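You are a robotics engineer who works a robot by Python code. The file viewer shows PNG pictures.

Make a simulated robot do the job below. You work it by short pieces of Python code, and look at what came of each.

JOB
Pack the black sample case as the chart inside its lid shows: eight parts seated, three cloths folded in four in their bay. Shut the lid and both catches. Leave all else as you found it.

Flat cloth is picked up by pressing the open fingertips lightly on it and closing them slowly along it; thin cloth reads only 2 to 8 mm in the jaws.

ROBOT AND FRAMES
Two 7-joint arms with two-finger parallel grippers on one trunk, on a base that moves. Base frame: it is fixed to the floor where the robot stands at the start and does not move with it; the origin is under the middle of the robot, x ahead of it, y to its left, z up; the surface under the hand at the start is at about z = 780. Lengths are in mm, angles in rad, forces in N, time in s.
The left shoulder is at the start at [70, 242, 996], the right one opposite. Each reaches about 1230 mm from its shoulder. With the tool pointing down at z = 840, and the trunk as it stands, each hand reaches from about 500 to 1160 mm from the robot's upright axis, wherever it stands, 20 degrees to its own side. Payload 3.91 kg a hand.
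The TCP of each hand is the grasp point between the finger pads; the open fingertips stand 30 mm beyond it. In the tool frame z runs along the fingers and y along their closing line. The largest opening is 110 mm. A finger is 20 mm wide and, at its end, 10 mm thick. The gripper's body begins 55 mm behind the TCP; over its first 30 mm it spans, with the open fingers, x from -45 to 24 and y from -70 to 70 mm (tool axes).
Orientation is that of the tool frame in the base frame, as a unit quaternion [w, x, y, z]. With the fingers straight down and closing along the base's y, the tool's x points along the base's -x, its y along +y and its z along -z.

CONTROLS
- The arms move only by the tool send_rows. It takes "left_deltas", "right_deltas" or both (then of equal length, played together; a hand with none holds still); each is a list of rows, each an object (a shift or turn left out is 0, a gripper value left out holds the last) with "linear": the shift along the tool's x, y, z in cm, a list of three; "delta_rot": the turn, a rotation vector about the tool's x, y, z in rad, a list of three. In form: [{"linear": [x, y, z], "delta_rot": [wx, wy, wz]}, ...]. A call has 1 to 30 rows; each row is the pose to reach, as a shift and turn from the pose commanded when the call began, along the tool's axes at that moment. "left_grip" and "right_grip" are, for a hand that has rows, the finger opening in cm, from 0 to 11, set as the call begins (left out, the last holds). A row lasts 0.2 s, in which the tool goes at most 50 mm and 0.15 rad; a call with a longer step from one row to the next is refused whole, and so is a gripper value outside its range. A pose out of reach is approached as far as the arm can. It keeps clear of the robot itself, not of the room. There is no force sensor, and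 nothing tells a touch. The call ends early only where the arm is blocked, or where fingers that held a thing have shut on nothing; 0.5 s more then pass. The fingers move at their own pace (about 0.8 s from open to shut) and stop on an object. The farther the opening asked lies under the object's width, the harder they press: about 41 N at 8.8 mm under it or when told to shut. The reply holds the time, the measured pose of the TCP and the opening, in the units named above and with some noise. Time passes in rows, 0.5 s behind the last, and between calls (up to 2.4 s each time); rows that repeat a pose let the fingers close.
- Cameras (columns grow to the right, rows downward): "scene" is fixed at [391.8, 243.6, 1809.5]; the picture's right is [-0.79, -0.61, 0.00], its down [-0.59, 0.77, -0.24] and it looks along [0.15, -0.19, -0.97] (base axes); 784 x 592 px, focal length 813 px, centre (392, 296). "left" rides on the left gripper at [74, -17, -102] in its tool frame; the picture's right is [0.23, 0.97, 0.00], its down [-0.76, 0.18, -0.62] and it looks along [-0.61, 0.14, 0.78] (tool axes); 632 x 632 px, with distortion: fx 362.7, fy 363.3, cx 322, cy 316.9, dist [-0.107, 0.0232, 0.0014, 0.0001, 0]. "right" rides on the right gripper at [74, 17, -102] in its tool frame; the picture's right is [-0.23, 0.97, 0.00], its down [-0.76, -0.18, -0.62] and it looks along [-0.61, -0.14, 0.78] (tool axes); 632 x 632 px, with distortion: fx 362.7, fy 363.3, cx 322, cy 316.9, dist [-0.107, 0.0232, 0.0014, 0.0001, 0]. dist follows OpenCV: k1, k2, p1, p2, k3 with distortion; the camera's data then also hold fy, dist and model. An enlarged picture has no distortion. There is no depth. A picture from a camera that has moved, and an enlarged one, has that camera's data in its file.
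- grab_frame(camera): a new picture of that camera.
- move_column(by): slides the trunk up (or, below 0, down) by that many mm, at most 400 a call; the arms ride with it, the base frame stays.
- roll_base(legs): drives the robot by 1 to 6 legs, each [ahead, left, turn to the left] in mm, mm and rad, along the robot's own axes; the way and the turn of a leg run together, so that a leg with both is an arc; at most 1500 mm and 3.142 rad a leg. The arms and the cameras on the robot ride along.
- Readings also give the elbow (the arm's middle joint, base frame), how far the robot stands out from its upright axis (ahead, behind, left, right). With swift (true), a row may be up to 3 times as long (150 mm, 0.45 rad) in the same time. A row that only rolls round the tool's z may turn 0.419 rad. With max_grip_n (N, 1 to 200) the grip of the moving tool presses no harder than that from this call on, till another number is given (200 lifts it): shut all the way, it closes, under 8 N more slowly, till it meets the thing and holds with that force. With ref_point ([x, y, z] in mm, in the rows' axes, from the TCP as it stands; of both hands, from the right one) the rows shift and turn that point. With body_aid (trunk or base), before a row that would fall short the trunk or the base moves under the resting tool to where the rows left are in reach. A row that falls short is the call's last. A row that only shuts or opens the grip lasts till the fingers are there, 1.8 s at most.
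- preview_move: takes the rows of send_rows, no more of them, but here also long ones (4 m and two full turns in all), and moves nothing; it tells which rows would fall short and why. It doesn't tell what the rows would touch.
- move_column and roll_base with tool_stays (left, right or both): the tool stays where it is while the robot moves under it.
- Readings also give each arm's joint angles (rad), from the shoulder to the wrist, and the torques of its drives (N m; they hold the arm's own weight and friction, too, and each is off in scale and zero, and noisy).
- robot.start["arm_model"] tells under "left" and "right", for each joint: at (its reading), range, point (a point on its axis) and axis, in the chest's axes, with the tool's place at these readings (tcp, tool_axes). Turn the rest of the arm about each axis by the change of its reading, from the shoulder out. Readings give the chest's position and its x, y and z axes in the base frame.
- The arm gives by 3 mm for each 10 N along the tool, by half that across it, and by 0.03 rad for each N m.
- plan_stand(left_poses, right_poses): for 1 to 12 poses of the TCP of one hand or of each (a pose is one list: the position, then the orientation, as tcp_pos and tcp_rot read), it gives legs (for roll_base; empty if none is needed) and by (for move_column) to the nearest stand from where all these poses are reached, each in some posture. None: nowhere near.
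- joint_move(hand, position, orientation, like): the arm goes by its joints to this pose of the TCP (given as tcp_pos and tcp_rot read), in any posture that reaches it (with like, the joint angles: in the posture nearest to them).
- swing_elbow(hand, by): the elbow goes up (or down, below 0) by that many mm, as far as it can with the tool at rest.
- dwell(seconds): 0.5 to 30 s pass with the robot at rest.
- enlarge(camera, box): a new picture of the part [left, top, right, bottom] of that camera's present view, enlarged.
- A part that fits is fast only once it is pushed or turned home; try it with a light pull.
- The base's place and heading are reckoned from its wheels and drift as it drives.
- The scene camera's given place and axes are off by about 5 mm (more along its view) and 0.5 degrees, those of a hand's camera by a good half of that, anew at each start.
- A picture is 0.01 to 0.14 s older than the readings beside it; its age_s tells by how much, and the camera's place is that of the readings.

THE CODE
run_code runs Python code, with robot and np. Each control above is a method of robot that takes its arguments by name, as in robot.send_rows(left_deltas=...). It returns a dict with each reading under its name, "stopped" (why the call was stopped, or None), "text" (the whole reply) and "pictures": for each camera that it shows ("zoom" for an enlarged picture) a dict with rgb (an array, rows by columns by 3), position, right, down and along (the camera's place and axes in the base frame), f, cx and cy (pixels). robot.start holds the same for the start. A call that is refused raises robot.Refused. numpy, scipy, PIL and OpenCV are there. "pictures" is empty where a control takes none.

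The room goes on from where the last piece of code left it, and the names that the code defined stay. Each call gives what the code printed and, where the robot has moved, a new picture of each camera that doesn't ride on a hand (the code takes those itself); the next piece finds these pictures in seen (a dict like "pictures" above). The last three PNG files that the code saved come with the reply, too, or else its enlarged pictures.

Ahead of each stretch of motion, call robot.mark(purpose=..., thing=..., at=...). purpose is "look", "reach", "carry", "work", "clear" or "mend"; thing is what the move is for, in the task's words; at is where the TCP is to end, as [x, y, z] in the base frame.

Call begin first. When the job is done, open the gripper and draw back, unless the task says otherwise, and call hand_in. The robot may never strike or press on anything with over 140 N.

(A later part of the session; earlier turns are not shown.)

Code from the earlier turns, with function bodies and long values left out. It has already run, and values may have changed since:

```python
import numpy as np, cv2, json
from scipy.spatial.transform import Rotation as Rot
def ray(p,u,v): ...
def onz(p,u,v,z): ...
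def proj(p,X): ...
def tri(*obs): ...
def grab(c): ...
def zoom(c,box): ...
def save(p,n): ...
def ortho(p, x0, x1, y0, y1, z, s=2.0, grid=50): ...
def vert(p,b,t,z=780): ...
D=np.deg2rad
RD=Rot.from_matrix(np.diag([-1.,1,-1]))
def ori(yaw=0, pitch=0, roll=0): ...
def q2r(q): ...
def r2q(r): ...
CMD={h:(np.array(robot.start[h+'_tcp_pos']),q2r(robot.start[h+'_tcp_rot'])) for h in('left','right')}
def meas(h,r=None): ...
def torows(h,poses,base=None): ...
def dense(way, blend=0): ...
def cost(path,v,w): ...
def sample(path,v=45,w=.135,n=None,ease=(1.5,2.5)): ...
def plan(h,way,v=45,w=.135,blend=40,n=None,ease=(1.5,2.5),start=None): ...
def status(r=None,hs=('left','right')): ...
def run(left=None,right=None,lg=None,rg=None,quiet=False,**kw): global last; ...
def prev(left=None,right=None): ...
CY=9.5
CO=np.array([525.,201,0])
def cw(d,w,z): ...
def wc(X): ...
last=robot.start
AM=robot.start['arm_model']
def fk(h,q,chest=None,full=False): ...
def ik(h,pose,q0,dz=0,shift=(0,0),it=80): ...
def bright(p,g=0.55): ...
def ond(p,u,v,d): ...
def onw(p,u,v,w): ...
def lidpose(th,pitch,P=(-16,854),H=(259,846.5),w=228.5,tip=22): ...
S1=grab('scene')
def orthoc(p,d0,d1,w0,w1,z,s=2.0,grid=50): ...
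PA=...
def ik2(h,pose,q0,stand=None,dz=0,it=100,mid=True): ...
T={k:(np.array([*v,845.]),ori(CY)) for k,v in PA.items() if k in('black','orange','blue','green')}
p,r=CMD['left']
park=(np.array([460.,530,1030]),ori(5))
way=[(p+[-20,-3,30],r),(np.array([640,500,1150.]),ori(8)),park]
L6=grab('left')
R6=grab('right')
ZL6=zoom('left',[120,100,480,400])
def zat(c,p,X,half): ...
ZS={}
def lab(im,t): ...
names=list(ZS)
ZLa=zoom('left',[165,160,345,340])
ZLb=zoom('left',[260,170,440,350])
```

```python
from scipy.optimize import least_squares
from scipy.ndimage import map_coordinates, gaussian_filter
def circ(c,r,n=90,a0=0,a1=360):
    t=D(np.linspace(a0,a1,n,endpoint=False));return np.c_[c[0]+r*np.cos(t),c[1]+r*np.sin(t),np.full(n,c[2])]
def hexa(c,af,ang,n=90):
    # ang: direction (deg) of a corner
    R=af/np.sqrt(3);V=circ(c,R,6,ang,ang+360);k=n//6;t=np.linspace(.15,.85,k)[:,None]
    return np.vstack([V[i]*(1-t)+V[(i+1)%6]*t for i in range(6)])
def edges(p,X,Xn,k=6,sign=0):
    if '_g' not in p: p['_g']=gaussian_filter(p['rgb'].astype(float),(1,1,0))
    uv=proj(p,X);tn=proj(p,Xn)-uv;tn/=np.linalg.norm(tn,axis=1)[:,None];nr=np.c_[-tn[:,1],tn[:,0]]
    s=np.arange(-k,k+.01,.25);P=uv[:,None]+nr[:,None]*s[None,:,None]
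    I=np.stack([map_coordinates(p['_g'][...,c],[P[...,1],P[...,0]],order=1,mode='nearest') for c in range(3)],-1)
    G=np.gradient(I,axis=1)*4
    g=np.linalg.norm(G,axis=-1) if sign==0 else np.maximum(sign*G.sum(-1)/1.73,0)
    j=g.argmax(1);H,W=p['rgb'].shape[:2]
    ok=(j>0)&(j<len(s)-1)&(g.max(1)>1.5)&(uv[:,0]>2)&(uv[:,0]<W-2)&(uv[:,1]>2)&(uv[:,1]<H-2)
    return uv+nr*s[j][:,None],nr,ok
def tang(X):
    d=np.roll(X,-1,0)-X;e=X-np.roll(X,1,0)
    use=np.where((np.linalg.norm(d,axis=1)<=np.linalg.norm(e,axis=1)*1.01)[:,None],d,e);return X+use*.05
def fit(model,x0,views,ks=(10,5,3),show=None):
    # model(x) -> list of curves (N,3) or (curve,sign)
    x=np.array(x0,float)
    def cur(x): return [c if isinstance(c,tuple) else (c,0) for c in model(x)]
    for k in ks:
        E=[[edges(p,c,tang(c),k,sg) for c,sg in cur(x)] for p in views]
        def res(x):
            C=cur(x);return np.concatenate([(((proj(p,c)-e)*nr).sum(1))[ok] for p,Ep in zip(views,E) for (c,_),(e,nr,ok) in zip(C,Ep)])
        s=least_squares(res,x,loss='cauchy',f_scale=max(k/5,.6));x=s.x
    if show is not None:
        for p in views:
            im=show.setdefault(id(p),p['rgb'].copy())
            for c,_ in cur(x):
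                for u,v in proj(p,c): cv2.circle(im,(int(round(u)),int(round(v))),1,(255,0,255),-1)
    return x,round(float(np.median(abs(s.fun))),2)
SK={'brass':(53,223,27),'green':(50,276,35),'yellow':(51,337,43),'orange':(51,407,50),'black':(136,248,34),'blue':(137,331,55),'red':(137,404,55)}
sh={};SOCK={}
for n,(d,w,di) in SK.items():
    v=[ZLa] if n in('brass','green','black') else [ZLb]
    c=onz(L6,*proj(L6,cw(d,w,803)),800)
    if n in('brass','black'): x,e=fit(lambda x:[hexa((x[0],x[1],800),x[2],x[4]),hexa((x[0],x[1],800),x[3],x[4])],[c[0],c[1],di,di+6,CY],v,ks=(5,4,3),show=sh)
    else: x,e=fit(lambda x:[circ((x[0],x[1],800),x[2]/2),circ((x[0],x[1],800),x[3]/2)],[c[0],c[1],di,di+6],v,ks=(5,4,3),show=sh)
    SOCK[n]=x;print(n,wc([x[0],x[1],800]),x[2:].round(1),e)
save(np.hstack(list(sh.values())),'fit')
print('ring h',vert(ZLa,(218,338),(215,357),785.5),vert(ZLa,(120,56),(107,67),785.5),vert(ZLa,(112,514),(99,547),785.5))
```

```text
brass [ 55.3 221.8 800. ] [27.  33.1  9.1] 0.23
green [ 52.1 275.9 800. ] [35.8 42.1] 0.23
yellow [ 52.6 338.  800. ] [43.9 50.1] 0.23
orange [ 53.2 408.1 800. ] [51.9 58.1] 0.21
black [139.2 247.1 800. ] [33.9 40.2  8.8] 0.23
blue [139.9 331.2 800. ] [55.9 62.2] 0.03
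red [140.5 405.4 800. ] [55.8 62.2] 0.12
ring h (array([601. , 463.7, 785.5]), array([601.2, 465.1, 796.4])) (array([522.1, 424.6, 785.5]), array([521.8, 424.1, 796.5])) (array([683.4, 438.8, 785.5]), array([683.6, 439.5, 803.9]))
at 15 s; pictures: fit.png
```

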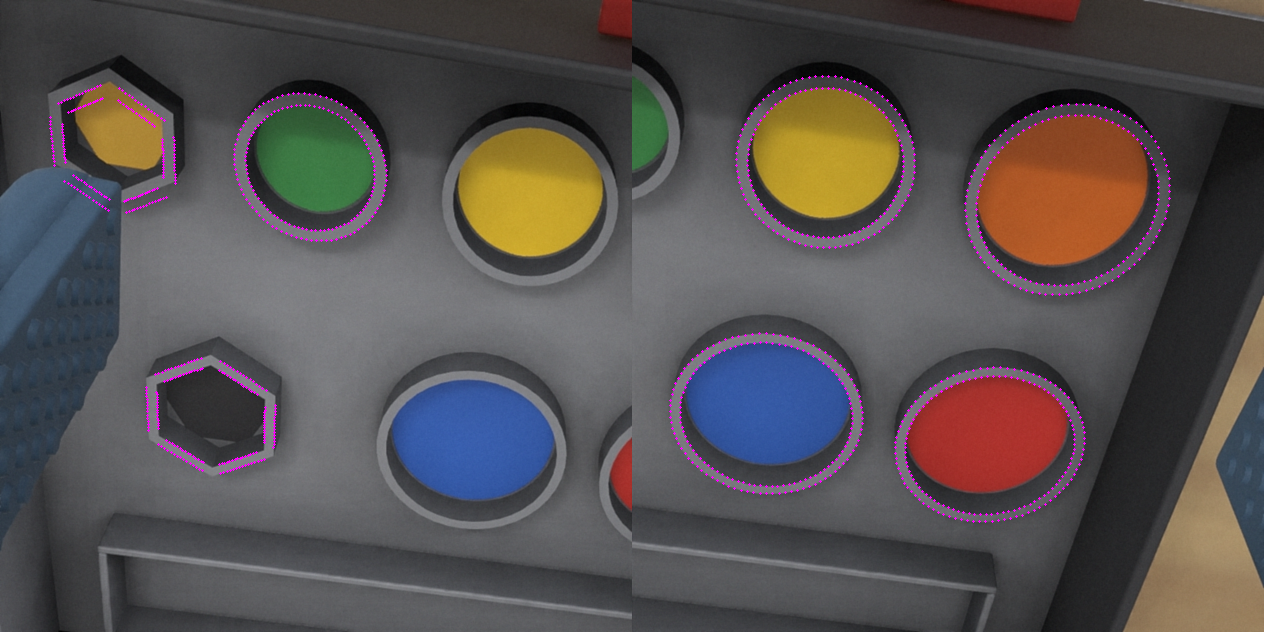

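```python
x,e=fit(lambda x:[hexa((x[0],x[1],800),x[2],x[4]),hexa((x[0],x[1],800),x[3],x[4])],[*cw(51.5,221.8,800)[:2],27,33,9],[ZLa],ks=(4,3,3));SOCK['brass']=x;print(wc([x[0],x[1],800]),x[2:],e)
def cfit(P):
    P=np.array(P);A=np.c_[2*P[:,:2],np.ones(len(P))];s=np.linalg.lstsq(A,(P[:,:2]**2).sum(1),rcond=None)[0];return s[:2],2*np.sqrt(s[2]+s[0]**2+s[1]**2)
def R_(n,u,v):
    i=names.index(n);return (ZS[n][0],u-400*(i%3)+116,v-400*(i//3)+116)
def S_(n,u,v):
    i=names.index(n);return (ZS[n][1],u-400*(i%3)+192,v-400*(i//3)+96)
obs={'yellow':dict(z=783,bot=[(52,215),(75,140),(130,90),(195,69),(245,80)],top=[(95,265),(120,175),(190,118),(260,105),(339,190),(300,290),(190,352)],knob=[(188,262),(215,218),(258,207),(287,245),(235,299)]),
'red':dict(z=783,bot=[(868,175),(905,112),(1000,71),(1085,92),(1130,140)],top=[(862,272),(895,178),(1005,126),(1110,165),(1163,260),(1125,360),(890,358)],knob=[(958,300),(980,258),(1015,249),(1072,300),(1013,351)]),
'orange':dict(z=780,bot=[(490,530),(500,497),(640,460),(668,474),(683,500)],top=[(499,603),(535,552),(620,530),(680,545),(706,592),(670,645),(580,671),(520,648)],knob=[(577,640),(610,616),(642,635),(610,661)]),
'green':dict(z=780,bot=[(871,615),(893,555),(940,515),(985,503),(1015,510)],top=[(938,665),(965,595),(1020,553),(1075,546),(1118,595),(1060,692),(990,712)],knob=[(1016,668),(1040,626),(1075,611),(1104,638),(1045,692)])}
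for n,o in obs.items():
    c,dia=cfit([onz(*R_(n,*u),o['z']) for u in o['bot']]);print(n,'bot',c.round(1),round(dia,1))
    for k in('top','knob'):
        best=min(((np.linalg.norm(cfit([onz(*R_(n,*u),z) for u in o[k]])[0]-c),z) for z in np.arange(790,870,.5)))
        c2,d2=cfit([onz(*R_(n,*u),best[1]) for u in o[k]]);print('   ',k,best[1],c2.round(1),round(d2,1))
for n,a,b in [('yellow',(237,254),(156,171)),('red',(1015,300),(952,122)),('orange',(610,638),(567,548)),('brass',(619,268),(555,148))]: print(n,'knob tri',tri(R_(n,*a),S_(n,*b)))
print('brass',vert(ZS['brass'][0],R_('brass',618,118)[1:],R_('brass',645,160)[1:],783),vert(ZS['brass'][0],R_('brass',536,133)[1:],R_('brass',560,174)[1:],783))
print('black',vert(ZS['black'][0],R_('black',260,491)[1:],R_('black',253,546)[1:],783),vert(ZS['black'][0],R_('black',167,505)[1:],R_('black',155,563)[1:],783))
ZT=zoom('right',[310,240,510,440]);save(ZT,'zt');ZTs=zoom('scene',[0,20,220,200]);save(ZTs,'zts')
```

```text
[ 51.7 221.8 800. ] [26.90206589 33.20207852  9.01087534] 0.22
yellow bot [835.9 171.5] 42.6
    top 808.5 [836.1 171.4] 42.5
    knob 820.5 [836.3 171.1] 16.3
red bot [862.3  26.3] 54.2
    top 812.0 [862.4  26.2] 54.6
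    knob 822.5 [862.3  26.4] 19.9
orange bot [1093.8   44.9] 49.7
    top 807.0 [1094.    44.8] 50.2
    knob 819.5 [1093.7   44.9] 15.8
green bot [882.7 259.8] 32.8
    top 808.5 [882.8 259.8] 33.9
    knob 820.0 [882.9 259.8] 15.9
yellow knob tri (array([831.7, 166. , 834.5]), [0.8, 0.8])
red knob tri (array([850.5,  27.7, 850.5]), [1.2, 1.2])
orange knob tri (array([1091.1,   43. ,  823.7]), [2.6, 2.6])
brass knob tri (array([848.9,  99.2, 839.6]), [1.4, 1.4])
brass (array([843.4, 110.8, 783. ]), array([843.4, 110.8, 806. ])) (array([842.7,  95.6, 783. ]), array([842.6,  95.9, 805.7]))
black (array([859.2, -38.4, 783. ]), array([859.5, -37.8, 806.9])) (array([857.9, -56.8, 783. ]), array([858.2, -56.3, 807.8]))
at 15 s; pictures: zt.png, zts.png
```

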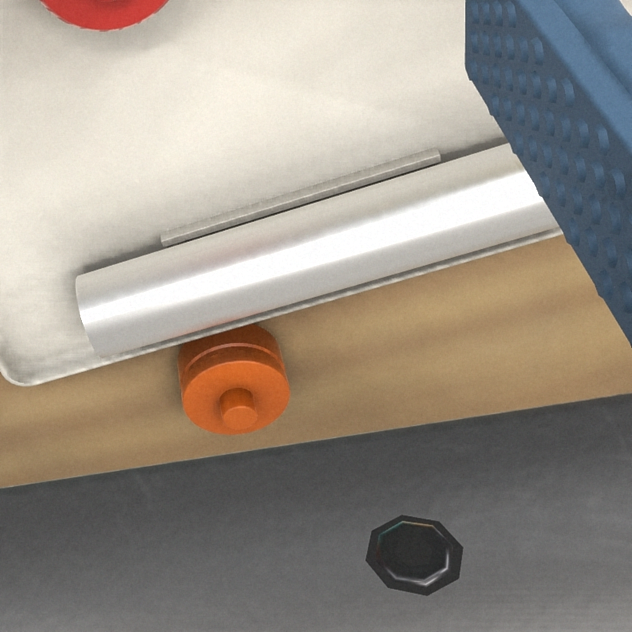

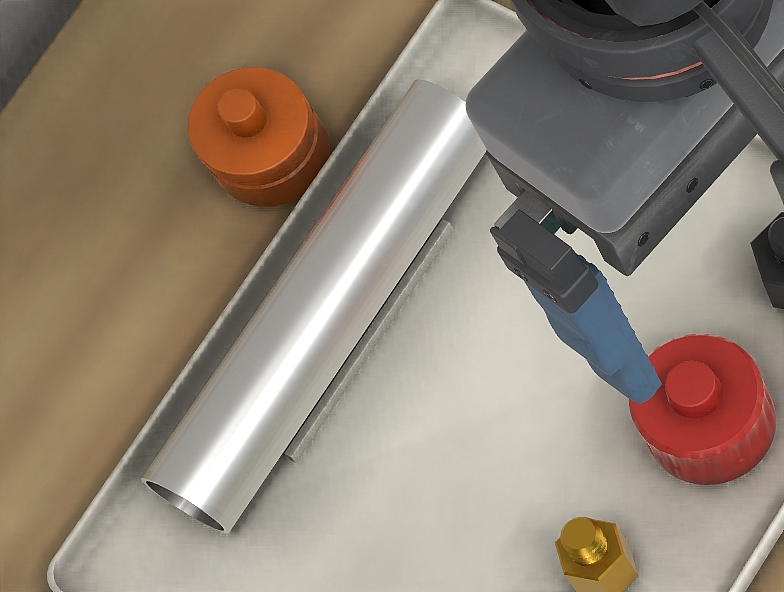

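```python
q,e,pts=ik2('right',CMD['right'],last['right_joint angles'],(90,270,15));print(q.round(2),e,pts[3].round(0))
robot.mark(purpose='reach',thing='parts on the tray',at=CMD['right'][0].tolist())
last=robot.roll_base(legs=[[125,256,0.262]],tool_stays='right')
print(last['text'])
for h in CMD: CMD[h]=meas(h)
R7=grab('right');save(R7,'r7');L7=grab('left');save(L7,'l7')
```

```text
[ 2.07  1.24 -1.63  2.03  1.91 -1.88  1.1 ] 5.4685662619764216e-05 [ 529. -383. 1094.]
clock: 21.6
left_tcp_pos: [392.1, 900.6, 1031.8]
left_tcp_rot: [0.0, -0.178, 0.984, 0.0]
left_grip_width: 100.0
left_joint angles: [-0.674, 1.529, 1.223, 2.224, 1.895, -2.016, 0.784]
left_joint torques: [15.39, 27.15, 14.86, -5.32, -0.13, -0.36, 0.3]
left_elbow: [-33.0, 1050.1, 997.0]
right_tcp_pos: [774.7, 25.8, 1065.9]
right_tcp_rot: [0.001, -0.004, 1.0, -0.002]
right_grip_width: 110.0
right_joint angles: [2.056, 1.251, -1.59, 2.039, 1.911, -1.888, 1.1]
right_joint torques: [30.13, -18.99, 17.61, -8.59, 0.7, -1.23, -0.06]
right_elbow: [528.0, -381.0, 1091.0]
trunk travel left (down, up): [-441.0, 499.0]
robot x, y, heading: [84.2, 271.0, 0.27]
stands out: [660.0, 270.0, 870.0, 830.0]
chest position: [93.8, 272.4, 995.0]
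chest axes: [[0.9647, 0.2633, -0.0055], [-0.2633, 0.9647, -0.0006], [0.0051, 0.002, 1.0]]
at 22 s; pictures: scene, r7.png, l7.png
```

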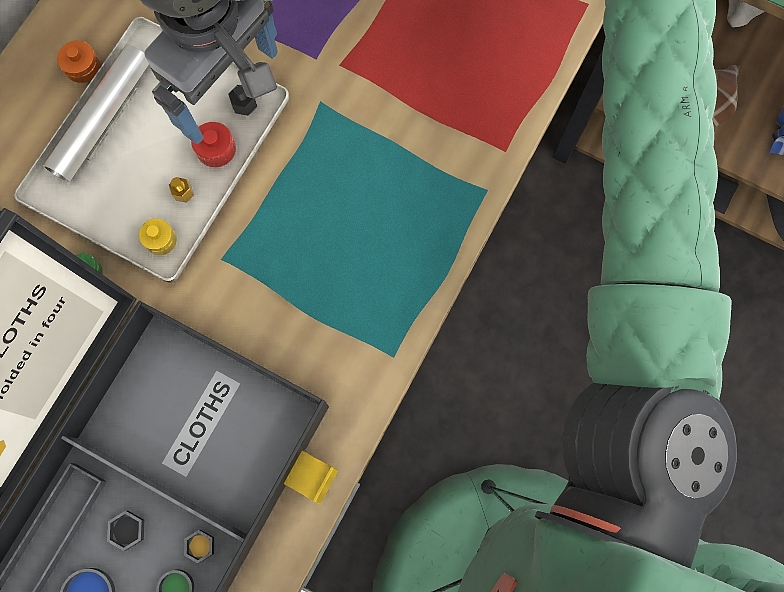

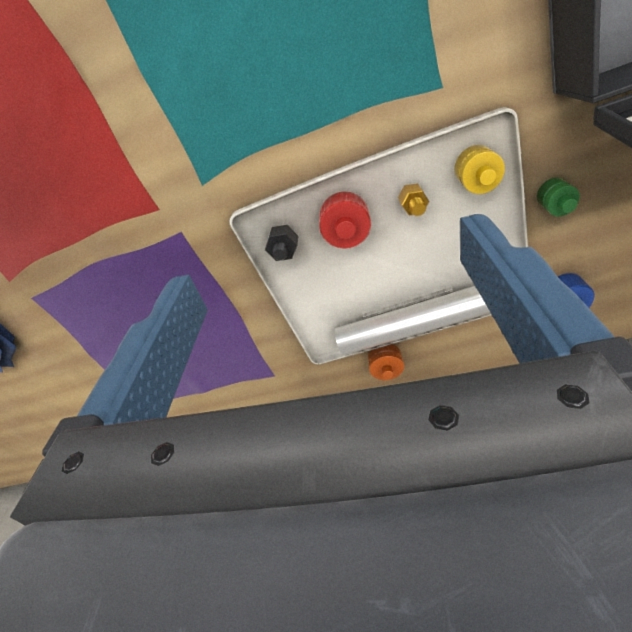

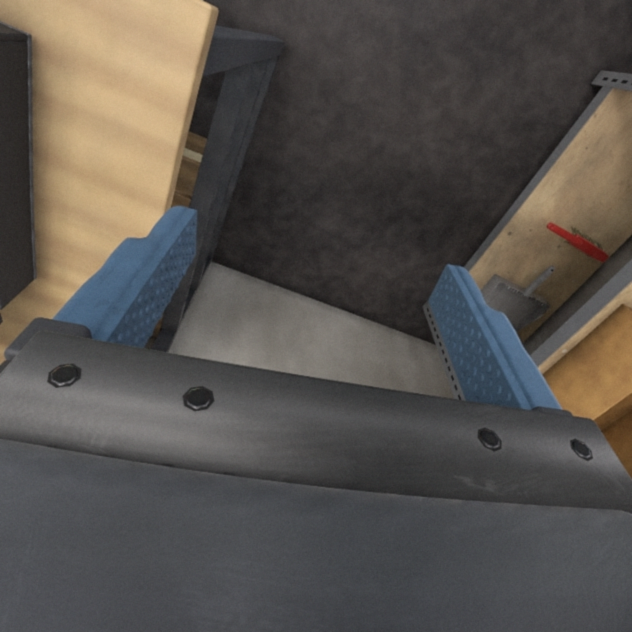

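```python
def planefit(pa,pb,box,z=782,s=1.5):
    # rigid 2D motion that maps world points seen in pa to those seen in pb
    A=cv2.cvtColor(ortho(pa,*box,z,s,0),cv2.COLOR_RGB2GRAY).astype(np.float32);B=cv2.cvtColor(ortho(pb,*box,z,s,0),cv2.COLOR_RGB2GRAY).astype(np.float32)
    M=np.eye(2,3,dtype=np.float32);cc,M=cv2.findTransformECC(A,B,M,cv2.MOTION_EUCLIDEAN,(3,200,1e-6),None,5)
    def f(X):
        c=np.array([(box[3]-X[1])*s,(box[1]-X[0])*s,1]);o=M@c;return np.array([box[1]-o[1]/s,box[3]-o[0]/s])
    return f,cc,-np.degrees(np.arctan2(M[1,0],M[0,0]))
f,cc,ang=planefit(R6,R7,(720,890,-150,240));print(cc,ang,f((836,171))-(836,171),f((525,201))-(525,201),f((520,600))-(520,600))
def toolcam(p,h,r=None):
    P,Q=meas(h,r);q=dict(p);q.pop('_g',None)
    q['position']=Q.inv().apply(p['position']-P)
    for k in('right','down','along'): q[k]=Q.inv().apply(p[k])
    return q
Fa=toolcam(zoom('right',[140,260,240,360]),'right');Fb=toolcam(zoom('right',[440,200,540,300]),'right')
print(Fa['position'],Fa['along'])
ims=[]
for F,sg in((Fa,-1),(Fb,1)):
    im=F['rgb'].copy()
    P=proj(F,[[10,sg*55,0],[10,sg*55,30],[-10,sg*55,30],[-10,sg*55,0],[-10,sg*55,30],[10,sg*55,30],[10,sg*65,30],[10,sg*65,0]])
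    cv2.polylines(im,[P.round().astype(np.int32)],False,(255,255,0),1);ims.append(im)
save(np.hstack(ims),'fing')
```

```text
0.9896889331139885 0.1500075 [1.58809909 4.36556652] [1.51063058 3.55122697] [0.46601732 3.53675699]
[  73.95524144   17.68498372 -102.11862521] [-0.60722265 -0.14024374  0.78207461]
at 22 s; pictures: fing.png
```

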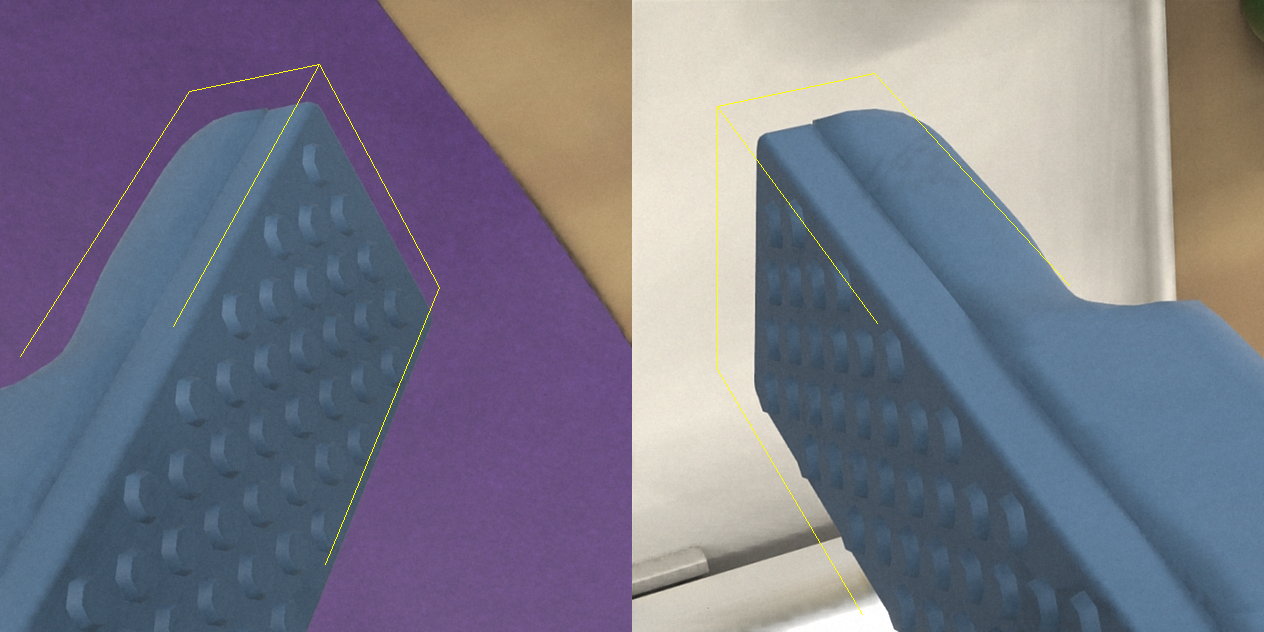

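```python
for z in(28,30,32): print(z,[onz(F,u,v,z)[:2].round(1) for F,u,v in((Fa,315,99),(Fa,435,308),(Fb,128,134),(Fb,125,388))])
DR=np.array([1.5,4.,0]);CO=CO+[1.2,3.5,0]
PART={'yellow':dict(c=(836.1,171.4),z0=783,dia=42,kd=16),'red':dict(c=(862.3,26.3),z0=783,dia=54,kd=20),'orange':dict(c=(1093.8,44.8),z0=780,dia=50,kd=16),'green':dict(c=(882.8,259.8),z0=780,dia=34,kd=16),'blue':dict(c=(1024,292),z0=780,dia=54,kd=18)}
for v in PART.values(): v['c']=np.array(v['c'])+DR[:2]
O9=ori(9)
hov=(np.array([*PART['yellow']['c'],875.]),O9)
robot.mark(purpose='reach',thing='yellow part',at=hov[0].tolist())
way=[(hov[0]+[-5,-12,50],O9),hov]
prev(right=way)
run(right=plan('right',way),rg=36)
R8=grab('right');save(R8,'r8')
ZY=zat('right',R8,[*PART['yellow']['c'],805],75);save(ZY,'zy')
```

```text
28 [array([  8.4, -55.5]), array([-10.5, -55. ]), array([ 8.4, 57.2]), array([-10.9,  57.2])]
30 [array([  7.4, -56.6]), array([-11.8, -56.1]), array([ 7.4, 57.8]), array([-12.2,  57.8])]
32 [array([  6.4, -57.8]), array([-13.1, -57.3]), array([ 6.4, 58.4]), array([-13.5,  58.4])]
every row is in reach
right [836.6 174.7 876. ] err [-1.  -0.7  1. ] rerr 0.004 grip 36.0 q [ 1.8   1.02 -1.7   2.    1.7  -1.57  1.08] elb [634.0, -289.0, 1063.0]
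at 24 s; pictures: scene, r8.png, zy.png
```

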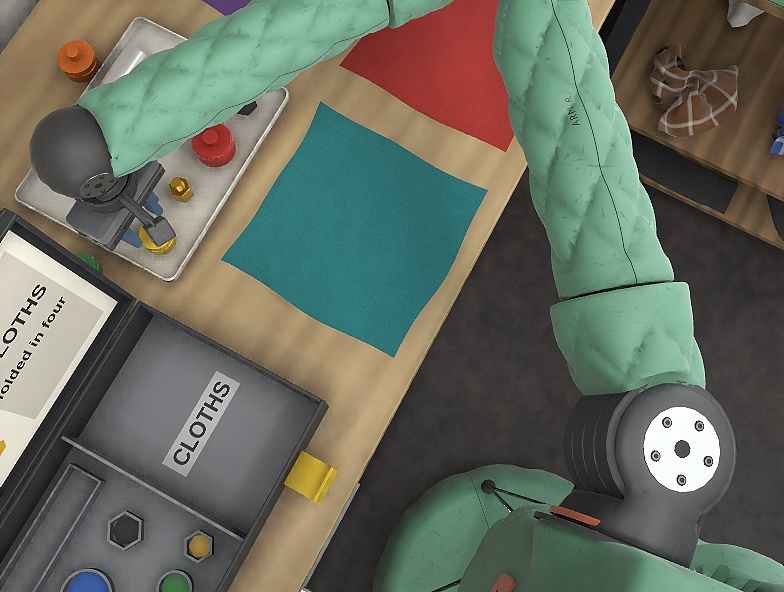

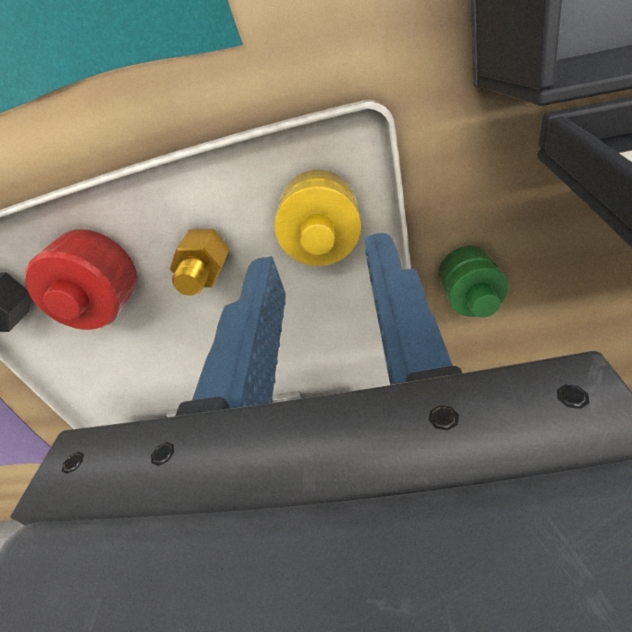

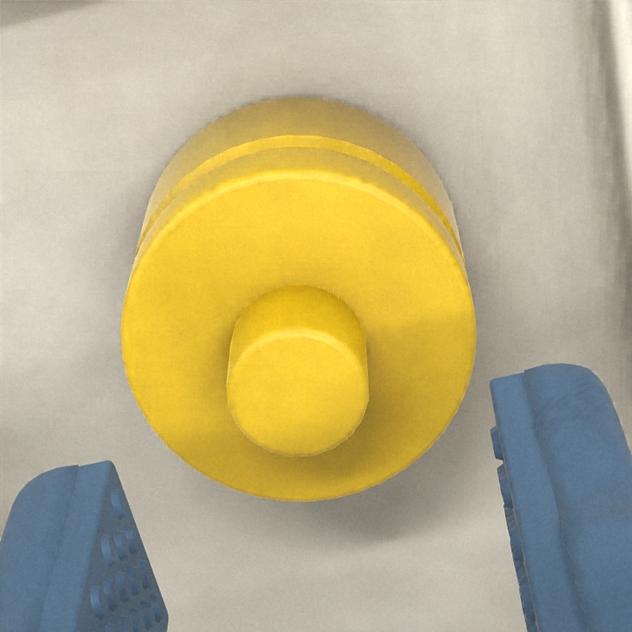

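```python
Fc=toolcam(ZY,'right');print(Fc['position'].round(2))
for z in(26,28,30,32):
    a,b,c,d=[onz(F,u,v,z)[:2] for F,u,v in((Fa,315,99),(Fb,128,134),(Fc,111,460),(Fc,491,378))]
    print(z,a.round(1),b.round(1),c.round(1),d.round(1),'dy',(c-a).round(1),(b-d).round(1))
def partmodel(x,kd):
    cx,cy,zb,zt,zk,dia=x
    return [circ((cx,cy,zb),dia/2,24,125+9,235+9),circ((cx,cy,zt-.5),dia/2,50,-95+9,95+9),circ((cx,cy,zk-.5),kd/2,30,-95+9,95+9)]
sh={}
x,e=fit(lambda x:partmodel([x[0],x[1],x[2],x[3],x[4],42],16),[*PART['yellow']['c'],783,809,821],[ZY],ks=(20,10,5,3),show=sh);print(x.round(1),e)
save(list(sh.values())[0],'fit')
for n,a,b in[('yel',(317,237),(486,176)),('red',(62,299),(346,229)),('green',(485,303),(566,204)),('brass',(186,281),(416,205))]: print(n,tri((R8,*a),(R7,*b)))
```

```text
[  74.01   17.92 -102.13]
26 [  9.4 -54.4] [ 9.4 56.6] [  9.3 -17.7] [ 9.4 19.8] dy [-0.2 36.7] [-0.  36.7]
28 [  8.4 -55.5] [ 8.4 57.2] [  8.2 -18.3] [ 8.4 19.8] dy [-0.2 37.2] [-0.  37.3]
30 [  7.4 -56.6] [ 7.4 57.8] [  7.2 -18.8] [ 7.4 19.9] dy [-0.2 37.8] [-0.  37.9]
32 [  6.4 -57.8] [ 6.4 58.4] [  6.2 -19.4] [ 6.4 19.9] dy [-0.2 38.4] [-0.  38.5]
[836.1 173.4 787.9 814.5 826.7] 0.21
yel (array([835.8, 173.1, 823. ]), [0.4, 0.4])
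red (array([860.6,  31.3, 825.2]), [0.8, 0.8])
green (array([882.6, 261.8, 818.8]), [1.5, 1.5])
brass (array([853.1, 104.4, 823.8]), [1.8, 1.8])
at 24 s; pictures: fit.png
```

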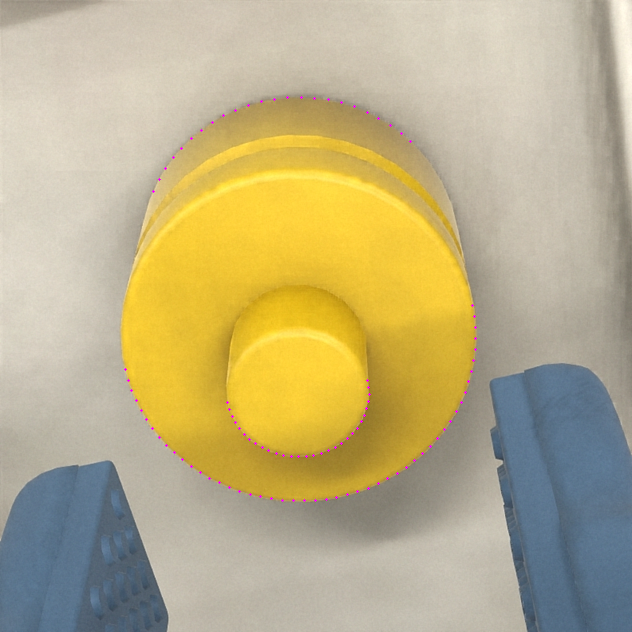

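```python
DEL={'right':np.array([1.2,-0.9,2.3]),'left':np.zeros(3)}
def cal(p,h):
    # hand camera picture with the mount offset mended
    Q=CMD[h][1];p=dict(p);p['position']=np.array(p['position'])+Q.apply(DEL[h]);return p
def G(h): return cal(grab(h),h)
def ZA(h,p,X,half): return cal(zat(h,p,X,half),h)
def sockc(n): return np.r_[SOCK[n][:2]+[1.2,3.5],798]
def carry_way(p0,r0,dst,r1,zc=928):
    c0=wc(p0);w=min(c0[1],-85)
    return [(np.r_[p0[:2],p0[2]+40],r0),(cw(165,w,zc),r0*Rot.from_rotvec((r0.inv()*r1).as_rotvec()*.3)),(np.r_[dst[:2],zc],r1),(np.array(dst),r1)]
g=(np.array([837,173,842.5]),O9)
robot.mark(purpose='reach',thing='yellow part',at=g[0].tolist())
run(right=plan('right',[g],v=25))
run(right=[g],rg=0,max_grip_n=35)
RG=G('right');ZG=ZA('right',RG,[836,172,805],85);save(ZG,'zg')
dst=sockc('yellow');dst[2]=843.5-783+808
way=carry_way(*g,dst,O9)
r=prev(right=way)
if 12<last['right_grip_width']<19 and 'every row' in r['text']:
    robot.mark(purpose='carry',thing='yellow part',at=dst.tolist())
    run(right=plan('right',way,blend=[25,70,45]))
    R9=G('right');save(R9,'r9');ZH=ZA('right',R9,sockc('yellow')+[0,0,15],90);save(ZH,'zh')
```

```text
right [836.2 172.5 844. ] err [-0.8 -0.5  1.5] rerr 0.004 grip 36.0 q [ 1.76  1.02 -1.72  2.01  1.66 -1.54  1.08] elb [634.0, -291.0, 1049.0]
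right [836.  172.1 843.8] err [-1.  -0.9  1.3] rerr 0.003 grip 14.5 q [ 1.76  1.02 -1.72  2.01  1.66 -1.54  1.08] elb [633.0, -292.0, 1049.0]
every row is in reach
right [520.6 545.9 869.7] err [-1.7 -0.6  1.2] rerr 0.004 grip 14.5 q [ 1.85  0.24 -1.67  2.13  1.78 -1.4   1.96] elb [741.0, 99.0, 1138.0]
at 31 s; pictures: scene, zg.png, r9.png, zh.png
```

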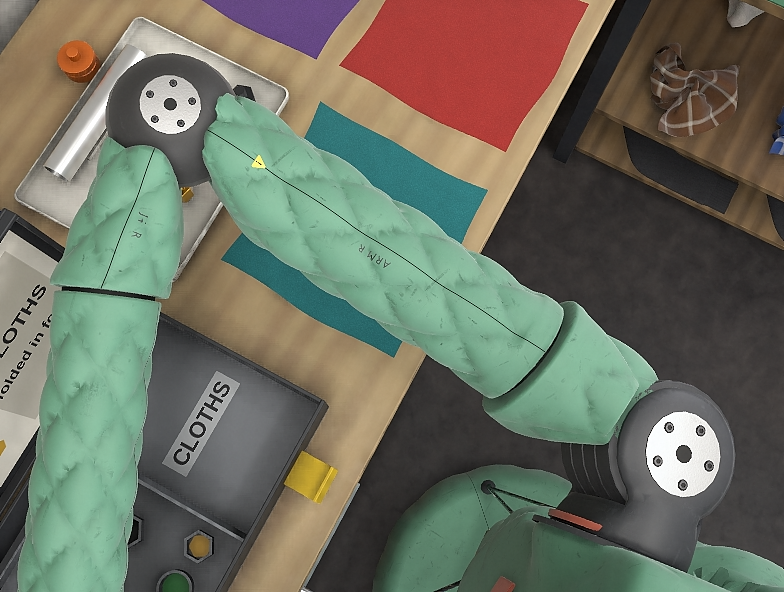

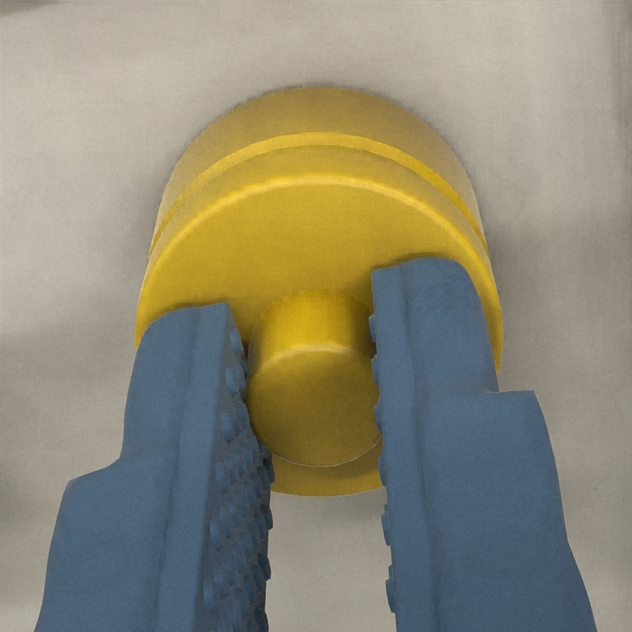

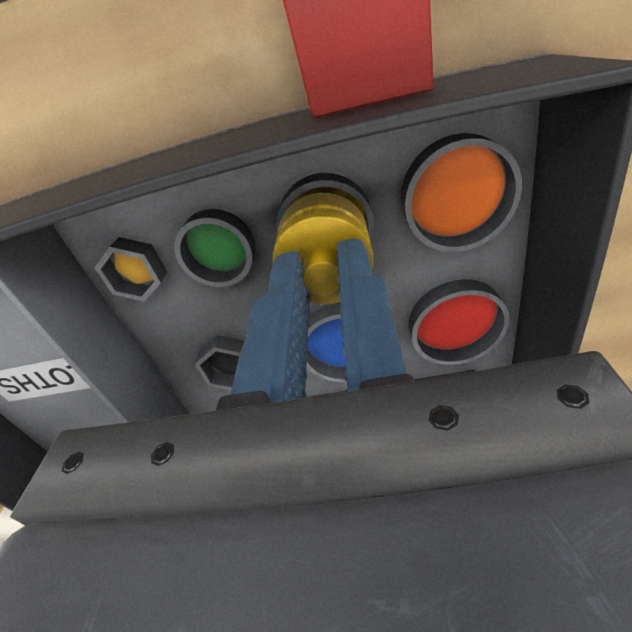

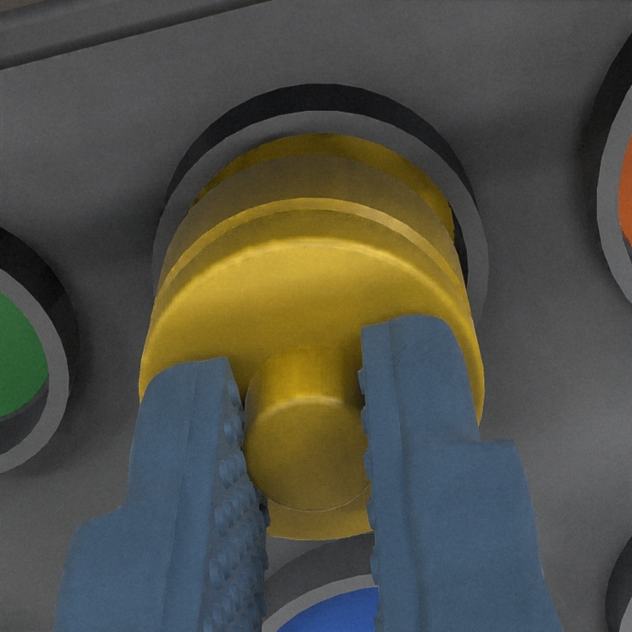

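```python
def arc(c,r,a0,a1,n=30): return circ(c,r,n,a0,a1)
# true size of the yellow part from a far and a near view
Zfar=dict(ZS['yellow'][0]);Zfar['position']=Zfar['position']+RD.apply(DEL['right'])
ZYc=cal(ZY,'right')
for dia in(42,42.5,43):
    o=[]
    for v,c0,mid in((Zfar,(835,170.5),225),(ZYc,(835,172.5),189),(ZG,(836,172),189)):
        md=lambda x:[arc((x[0],x[1],x[2]),dia/2,mid-55,mid+55),arc((x[0],x[1],x[3]),dia/2,mid-180-(95 if v is not ZG else 18),mid-180+(95 if v is not ZG else 18),50)]
        x,e=fit(md,[*c0,783,809],[v],ks=(14,8,4,3));o.append((x.round(1).tolist(),e))
    print(dia,o)
# rings with the bores measured before
sh={};RZ={}
for n in('green','orange','red'):
    Z=ZA('right',R9,sockc(n),70);RZ[n]=Z;di,do=SOCK[n][2:4]
    x,e=fit(lambda x:[circ(x,di/2),circ(x,do/2)],sockc(n)-[0,0,1],[Z],ks=(14,8,4,3),show=sh);print(n,x.round(1),(x-sockc(n)).round(1),e)
save(np.hstack(list(sh.values()))[::2,::2],'fit')
```

```text
42 [([833.6, 169.1, 783.9, 810.3], 0.24), ([835.0, 172.3, 785.8, 811.8], 0.25), ([835.8, 172.2, 785.8, 811.8], 0.26)]
42.5 [([835.2, 170.6, 779.4, 806.2], 0.25), ([835.9, 172.2, 783.5, 809.9], 0.25), ([836.7, 172.1, 783.8, 810.2], 0.21)]
43 [([836.8, 172.2, 774.8, 801.8], 0.24), ([836.8, 172.2, 781.2, 807.9], 0.22), ([837.8, 172.0, 781.4, 808.4], 0.25)]
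green [533.7 485.8 797.5] [ 1.6  0.6 -0.5] 0.25
orange [511.9 616.3 797.5] [ 0.6  0.5 -0.5] 0.25
red [598.4 628.8 797.3] [ 0.5  1.2 -0.7] 0.25
at 31 s; pictures: fit.png
```

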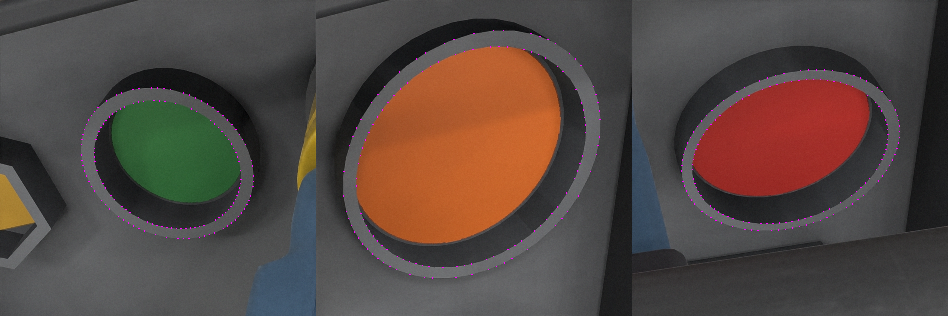

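```python
ZR=797.4
def heldfit(Z,dia,hgt,zb0,c0,yaw=9,sh=None,fixz=False):
    m=180+yaw
    md=lambda x:[arc((x[0],x[1],zb0 if fixz else x[2]),dia/2,m-55,m+55),arc((x[0],x[1],(zb0 if fixz else x[2])+hgt),dia/2,yaw-16,yaw+16,12),arc((x[0],x[1],(zb0 if fixz else x[2])+hgt),dia/2,m-92,m-72,8),arc((x[0],x[1],(zb0 if fixz else x[2])+hgt),dia/2,m+72,m+92,8)]
    return fit(md,[*c0,zb0],[Z],ks=(12,7,4,3),show=sh)
def ringfit(Z,n,c0,sh=None,yaw=9):
    di,do=SOCK[n][2:4];m=180+yaw
    return fit(lambda x:[arc((x[0],x[1],ZR),di/2,m-45,m+45),arc((x[0],x[1],ZR),do/2,m-85,m+85,50)],c0[:2],[Z],ks=(12,7,4,3),show=sh)
sh={}
P,Q=meas('right')
a,e=heldfit(ZH,42,26,P[2]-58,P[:2],sh=sh);print('part',a.round(2),e,'tcp',P)
b,e=ringfit(ZH,'yellow',sockc('yellow')+[1,.5,0],sh);print('ring',b.round(2),e,'corr',(b-a[:2]).round(2))
save(list(sh.values())[0],'fit')
```

```text
part [520.15 545.85 812.25] 0.23 tcp [520.6 545.9 869.7]
ring [523.49 547.04] 0.23 corr [3.35 1.19]
at 31 s; pictures: fit.png
```

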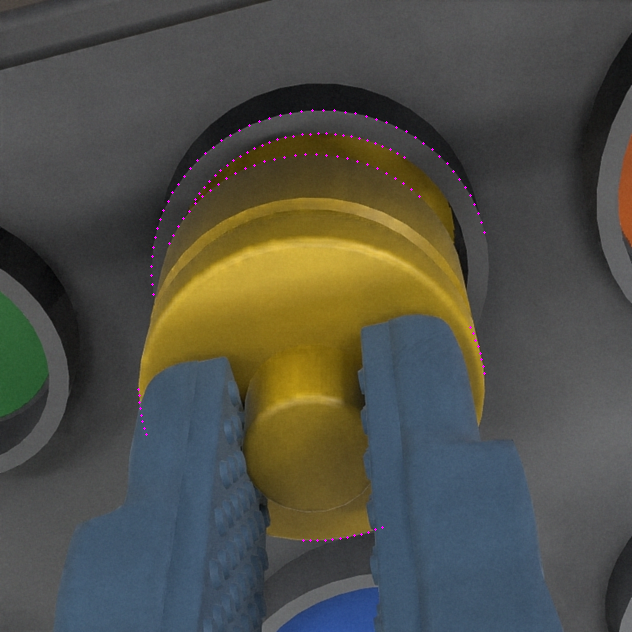

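```python
p,r=CMD['right'];corr=np.r_[b-a[:2],0]
robot.mark(purpose='carry',thing='yellow part',at=(p+corr+[0,0,-27]).tolist())
run(right=[(p+corr*.7+[0,0,-6],r),(p+corr+[0,0,-10.5],r),(p+corr+[0,0,-12],r)])
R10=G('right');ZH=ZA('right',R10,sockc('yellow')+[0,0,12],90)
sh={};P,Q=meas('right')
a,e=heldfit(ZH,42,26,P[2]-57.5,P[:2],sh=sh);print('part',a.round(2),e,'tcp',P)
di,do=SOCK['yellow'][2:4]
b2,e=fit(lambda x:[arc((x[0],x[1],ZR),do/2,189-85,189+85,50)],b,[ZH],ks=(8,4,3),show=sh);print('ring',b2.round(2),e,'corr',(b2-a[:2]).round(2))
save(list(sh.values())[0],'fit')
```

```text
right [524.4 546.8 857.8] err [-1.3 -0.9  1.3] rerr 0.004 grip 14.5 q [ 1.83  0.24 -1.68  2.12  1.76 -1.4   1.96] elb [743.0, 100.0, 1131.0]
part [523.96 546.95 800.14] 0.23 tcp [524.4 546.8 857.8]
ring [522.92 547.35] 0.23 corr [-1.04  0.4 ]
at 32 s; pictures: scene, fit.png
```

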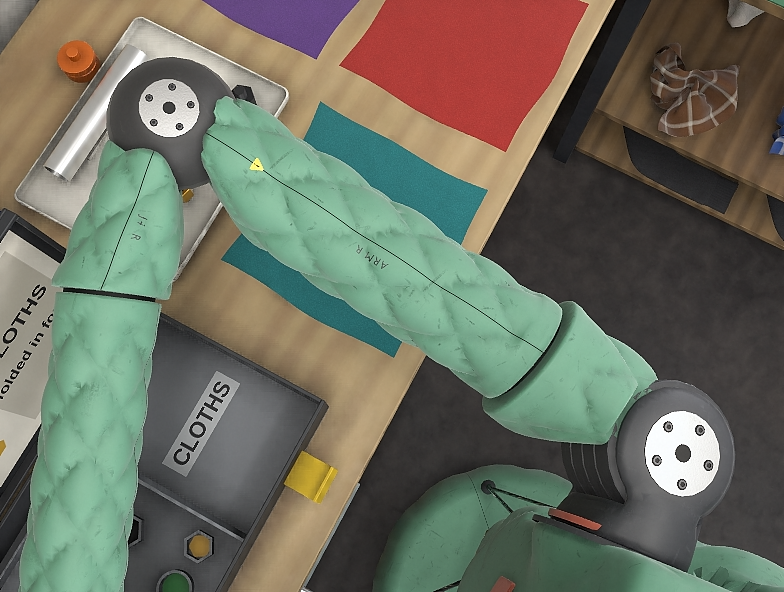

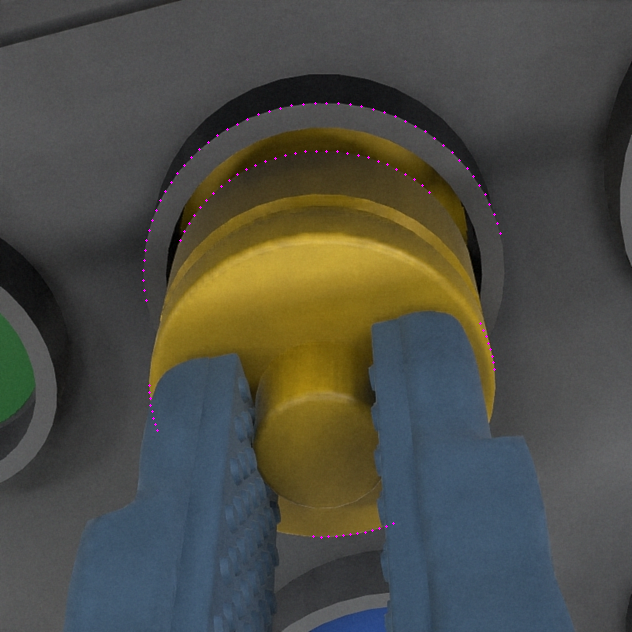

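```python
p,r=CMD['right'];corr=np.r_[b2-a[:2],0]*.9
robot.mark(purpose='work',thing='yellow part',at=(p+corr+[0,0,-16.5]).tolist())
print(last['right_joint torques'])
run(right=[(p+corr+[0,0,-dz],r) for dz in(1,4,9,14,16.5)])
print(last['right_joint torques'])
R11=G('right');ZH=ZA('right',R11,sockc('yellow')+[0,0,8],90);save(ZH,'zh')
P,Q=meas('right')
x,e=fit(lambda x:[arc(x,21,9-16,9+16,12),arc(x,21,189-92,189-72,8),arc(x,21,189+72,189+92,8)],[P[0],P[1],P[2]-31.6],[ZH],ks=(8,4,3));print('top',x.round(1),e)
```

```text
[46.9, -2.16, 17.08, -6.13, 0.68, -0.88, -0.02]
right [523.8 547.1 844.5] err [-0.9 -1.   4.5] rerr 0.004 grip 14.5 q [ 1.82  0.24 -1.7   2.13  1.74 -1.39  1.96] elb [744.9, 103.0, 1123.0]
[44.26, -3.18, 16.06, -6.01, 0.84, -0.3, -0.1]
top [523.3 547.  813.2] 0.2
at 33 s; pictures: scene, zh.png
```

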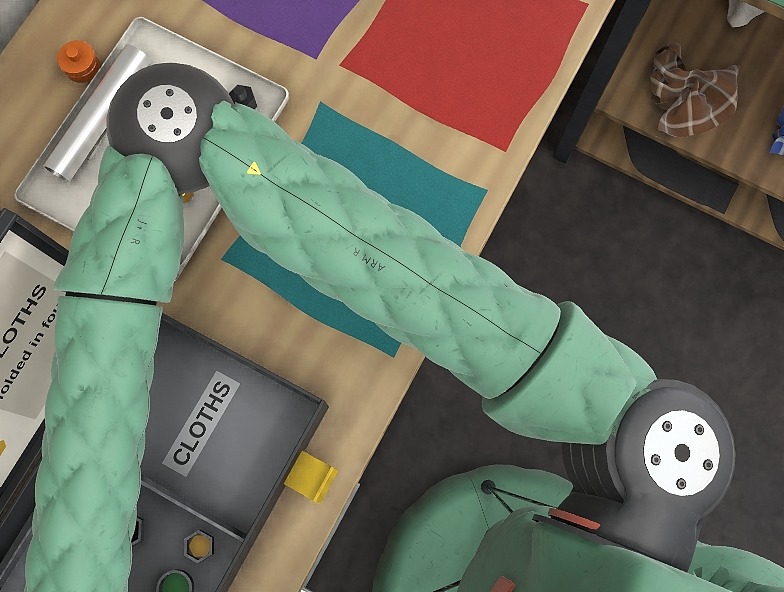

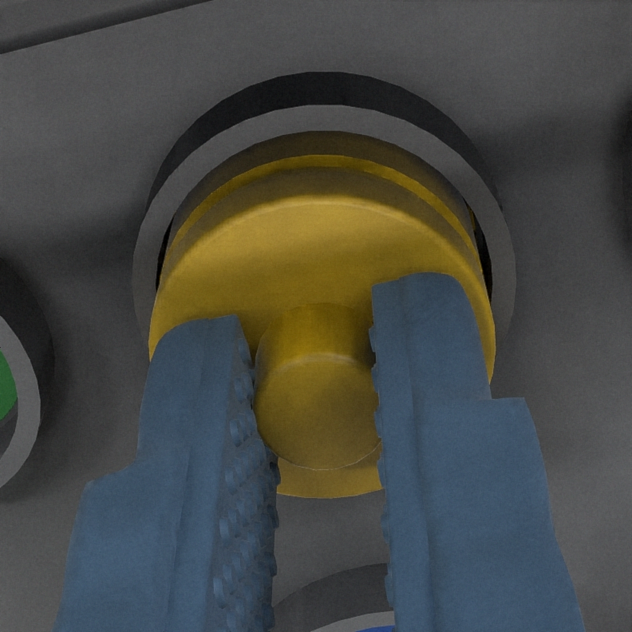

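```python
sh={}
for n in('green','orange','red'):
    Z=ZA('right',R11,sockc(n),75);di,do=SOCK[n][2:4]
    x,e=fit(lambda x:[circ(x,di/2),circ(x,do/2)],sockc(n)+[1,.6,-.5],[Z],ks=(14,8,4,3),show=sh)
    m=np.degrees(np.arctan2(*(x[:2]-Z['position'][:2])[::-1]))
    y,e2=fit(lambda y:[arc((x[0],x[1],y[0]),y[1]/2,m-70,m+70)],[787,di-2],[Z],ks=(10,6,3),show=sh)
    w,e3=fit(lambda y:[arc((x[0],x[1],y[0]),do/2,m+180-50,m+180+50)],[786],[Z],ks=(10,6,3),show=sh)
    print(n,x.round(1),e,'disc',y.round(1),e2,'outer foot',w.round(1),e3)
save(np.hstack(list(sh.values()))[:,:1264],'fit')
```

```text
green [533.2 486.1 797.8] 0.25 disc [785.9  34.4] 0.33 outer foot [785.9] 0.24
orange [511.4 616.6 797.4] 0.24 disc [785.3  50.3] 0.26 outer foot [785.4] 0.27
red [597.9 629.1 797.3] 0.27 disc [785.7  53.7] 0.49 outer foot [785.2] 0.13
at 33 s; pictures: fit.png
```

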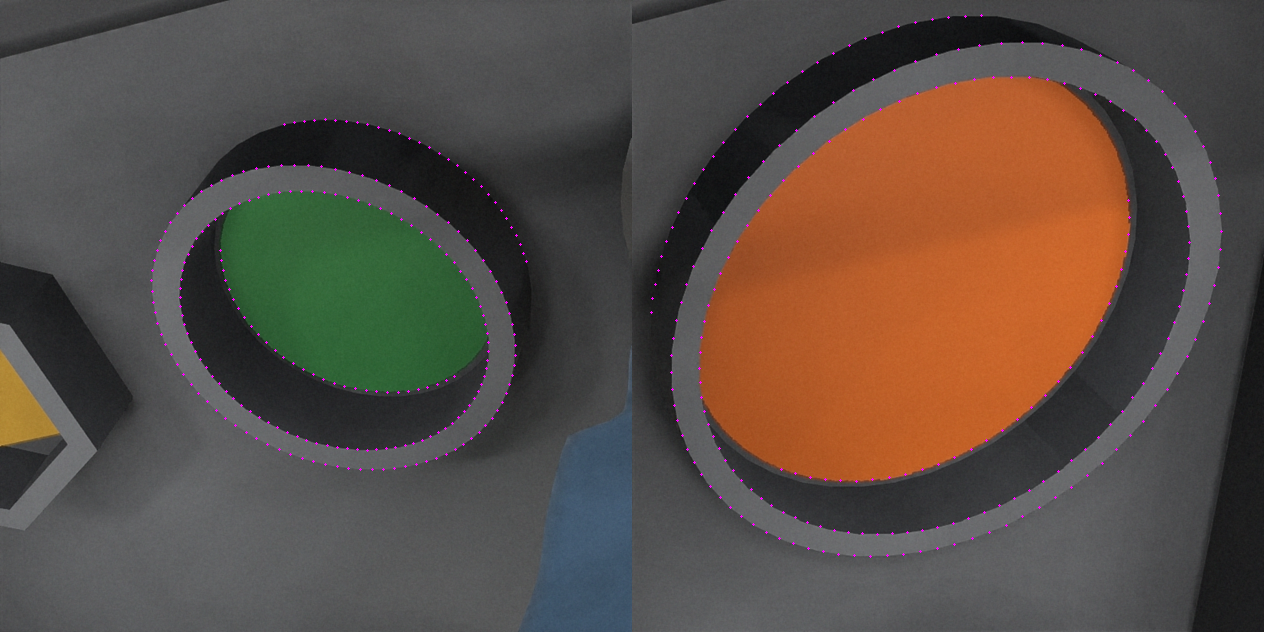

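```python
def depth(n,dia,hgt=26,yaw=9):
    R_=G('right');Z=ZA('right',R_,sockc(n)+[0,0,8],90);P,Q=meas('right');m=180+yaw;di,do=SOCK[n][2:4]
    x,e=fit(lambda x:[arc(x,dia/2,yaw-16,yaw+16,12),arc(x,dia/2,m-92,m-72,8),arc(x,dia/2,m+72,m+92,8)],[P[0],P[1],P[2]-31],[Z],ks=(10,5,3))
    y,e2=fit(lambda x:[arc(x,di/2,m-60,m+60),arc(x,do/2,m-85,m+85,50)],sockc(n)+[.7,.7,-.5],[Z],ks=(10,5,3))
    print('top',x.round(1),e,'ring',y.round(1),e2,'in by',round(y[2]-(x[2]-hgt),1));return Z
depth('yellow',42)
p,r=CMD['right']
robot.mark(purpose='work',thing='yellow part',at=(p+[0,0,-6]).tolist())
run(right=[(p+[0,0,-dz],r) for dz in(3,6)])
print(last['right_joint torques'])
save(depth('yellow',42),'zh')
```

```text
top [523.2 547.  813.4] 0.28 ring [523.  547.3 797.4] 0.22 in by 10.0
right [523.7 547.3 844.3] err [-1.  -0.8 10.3] rerr 0.005 grip 14.5 q [ 1.83  0.24 -1.7   2.12  1.74 -1.38  1.96] elb [744.0, 104.0, 1126.0]
[36.69, -4.56, 8.96, -4.35, 0.47, 0.02, 0.06]
top [523.1 547.3 813.2] 0.3 ring [523.1 547.3 797.3] 0.24 in by 10.2
at 33 s; pictures: scene, zh.png
```

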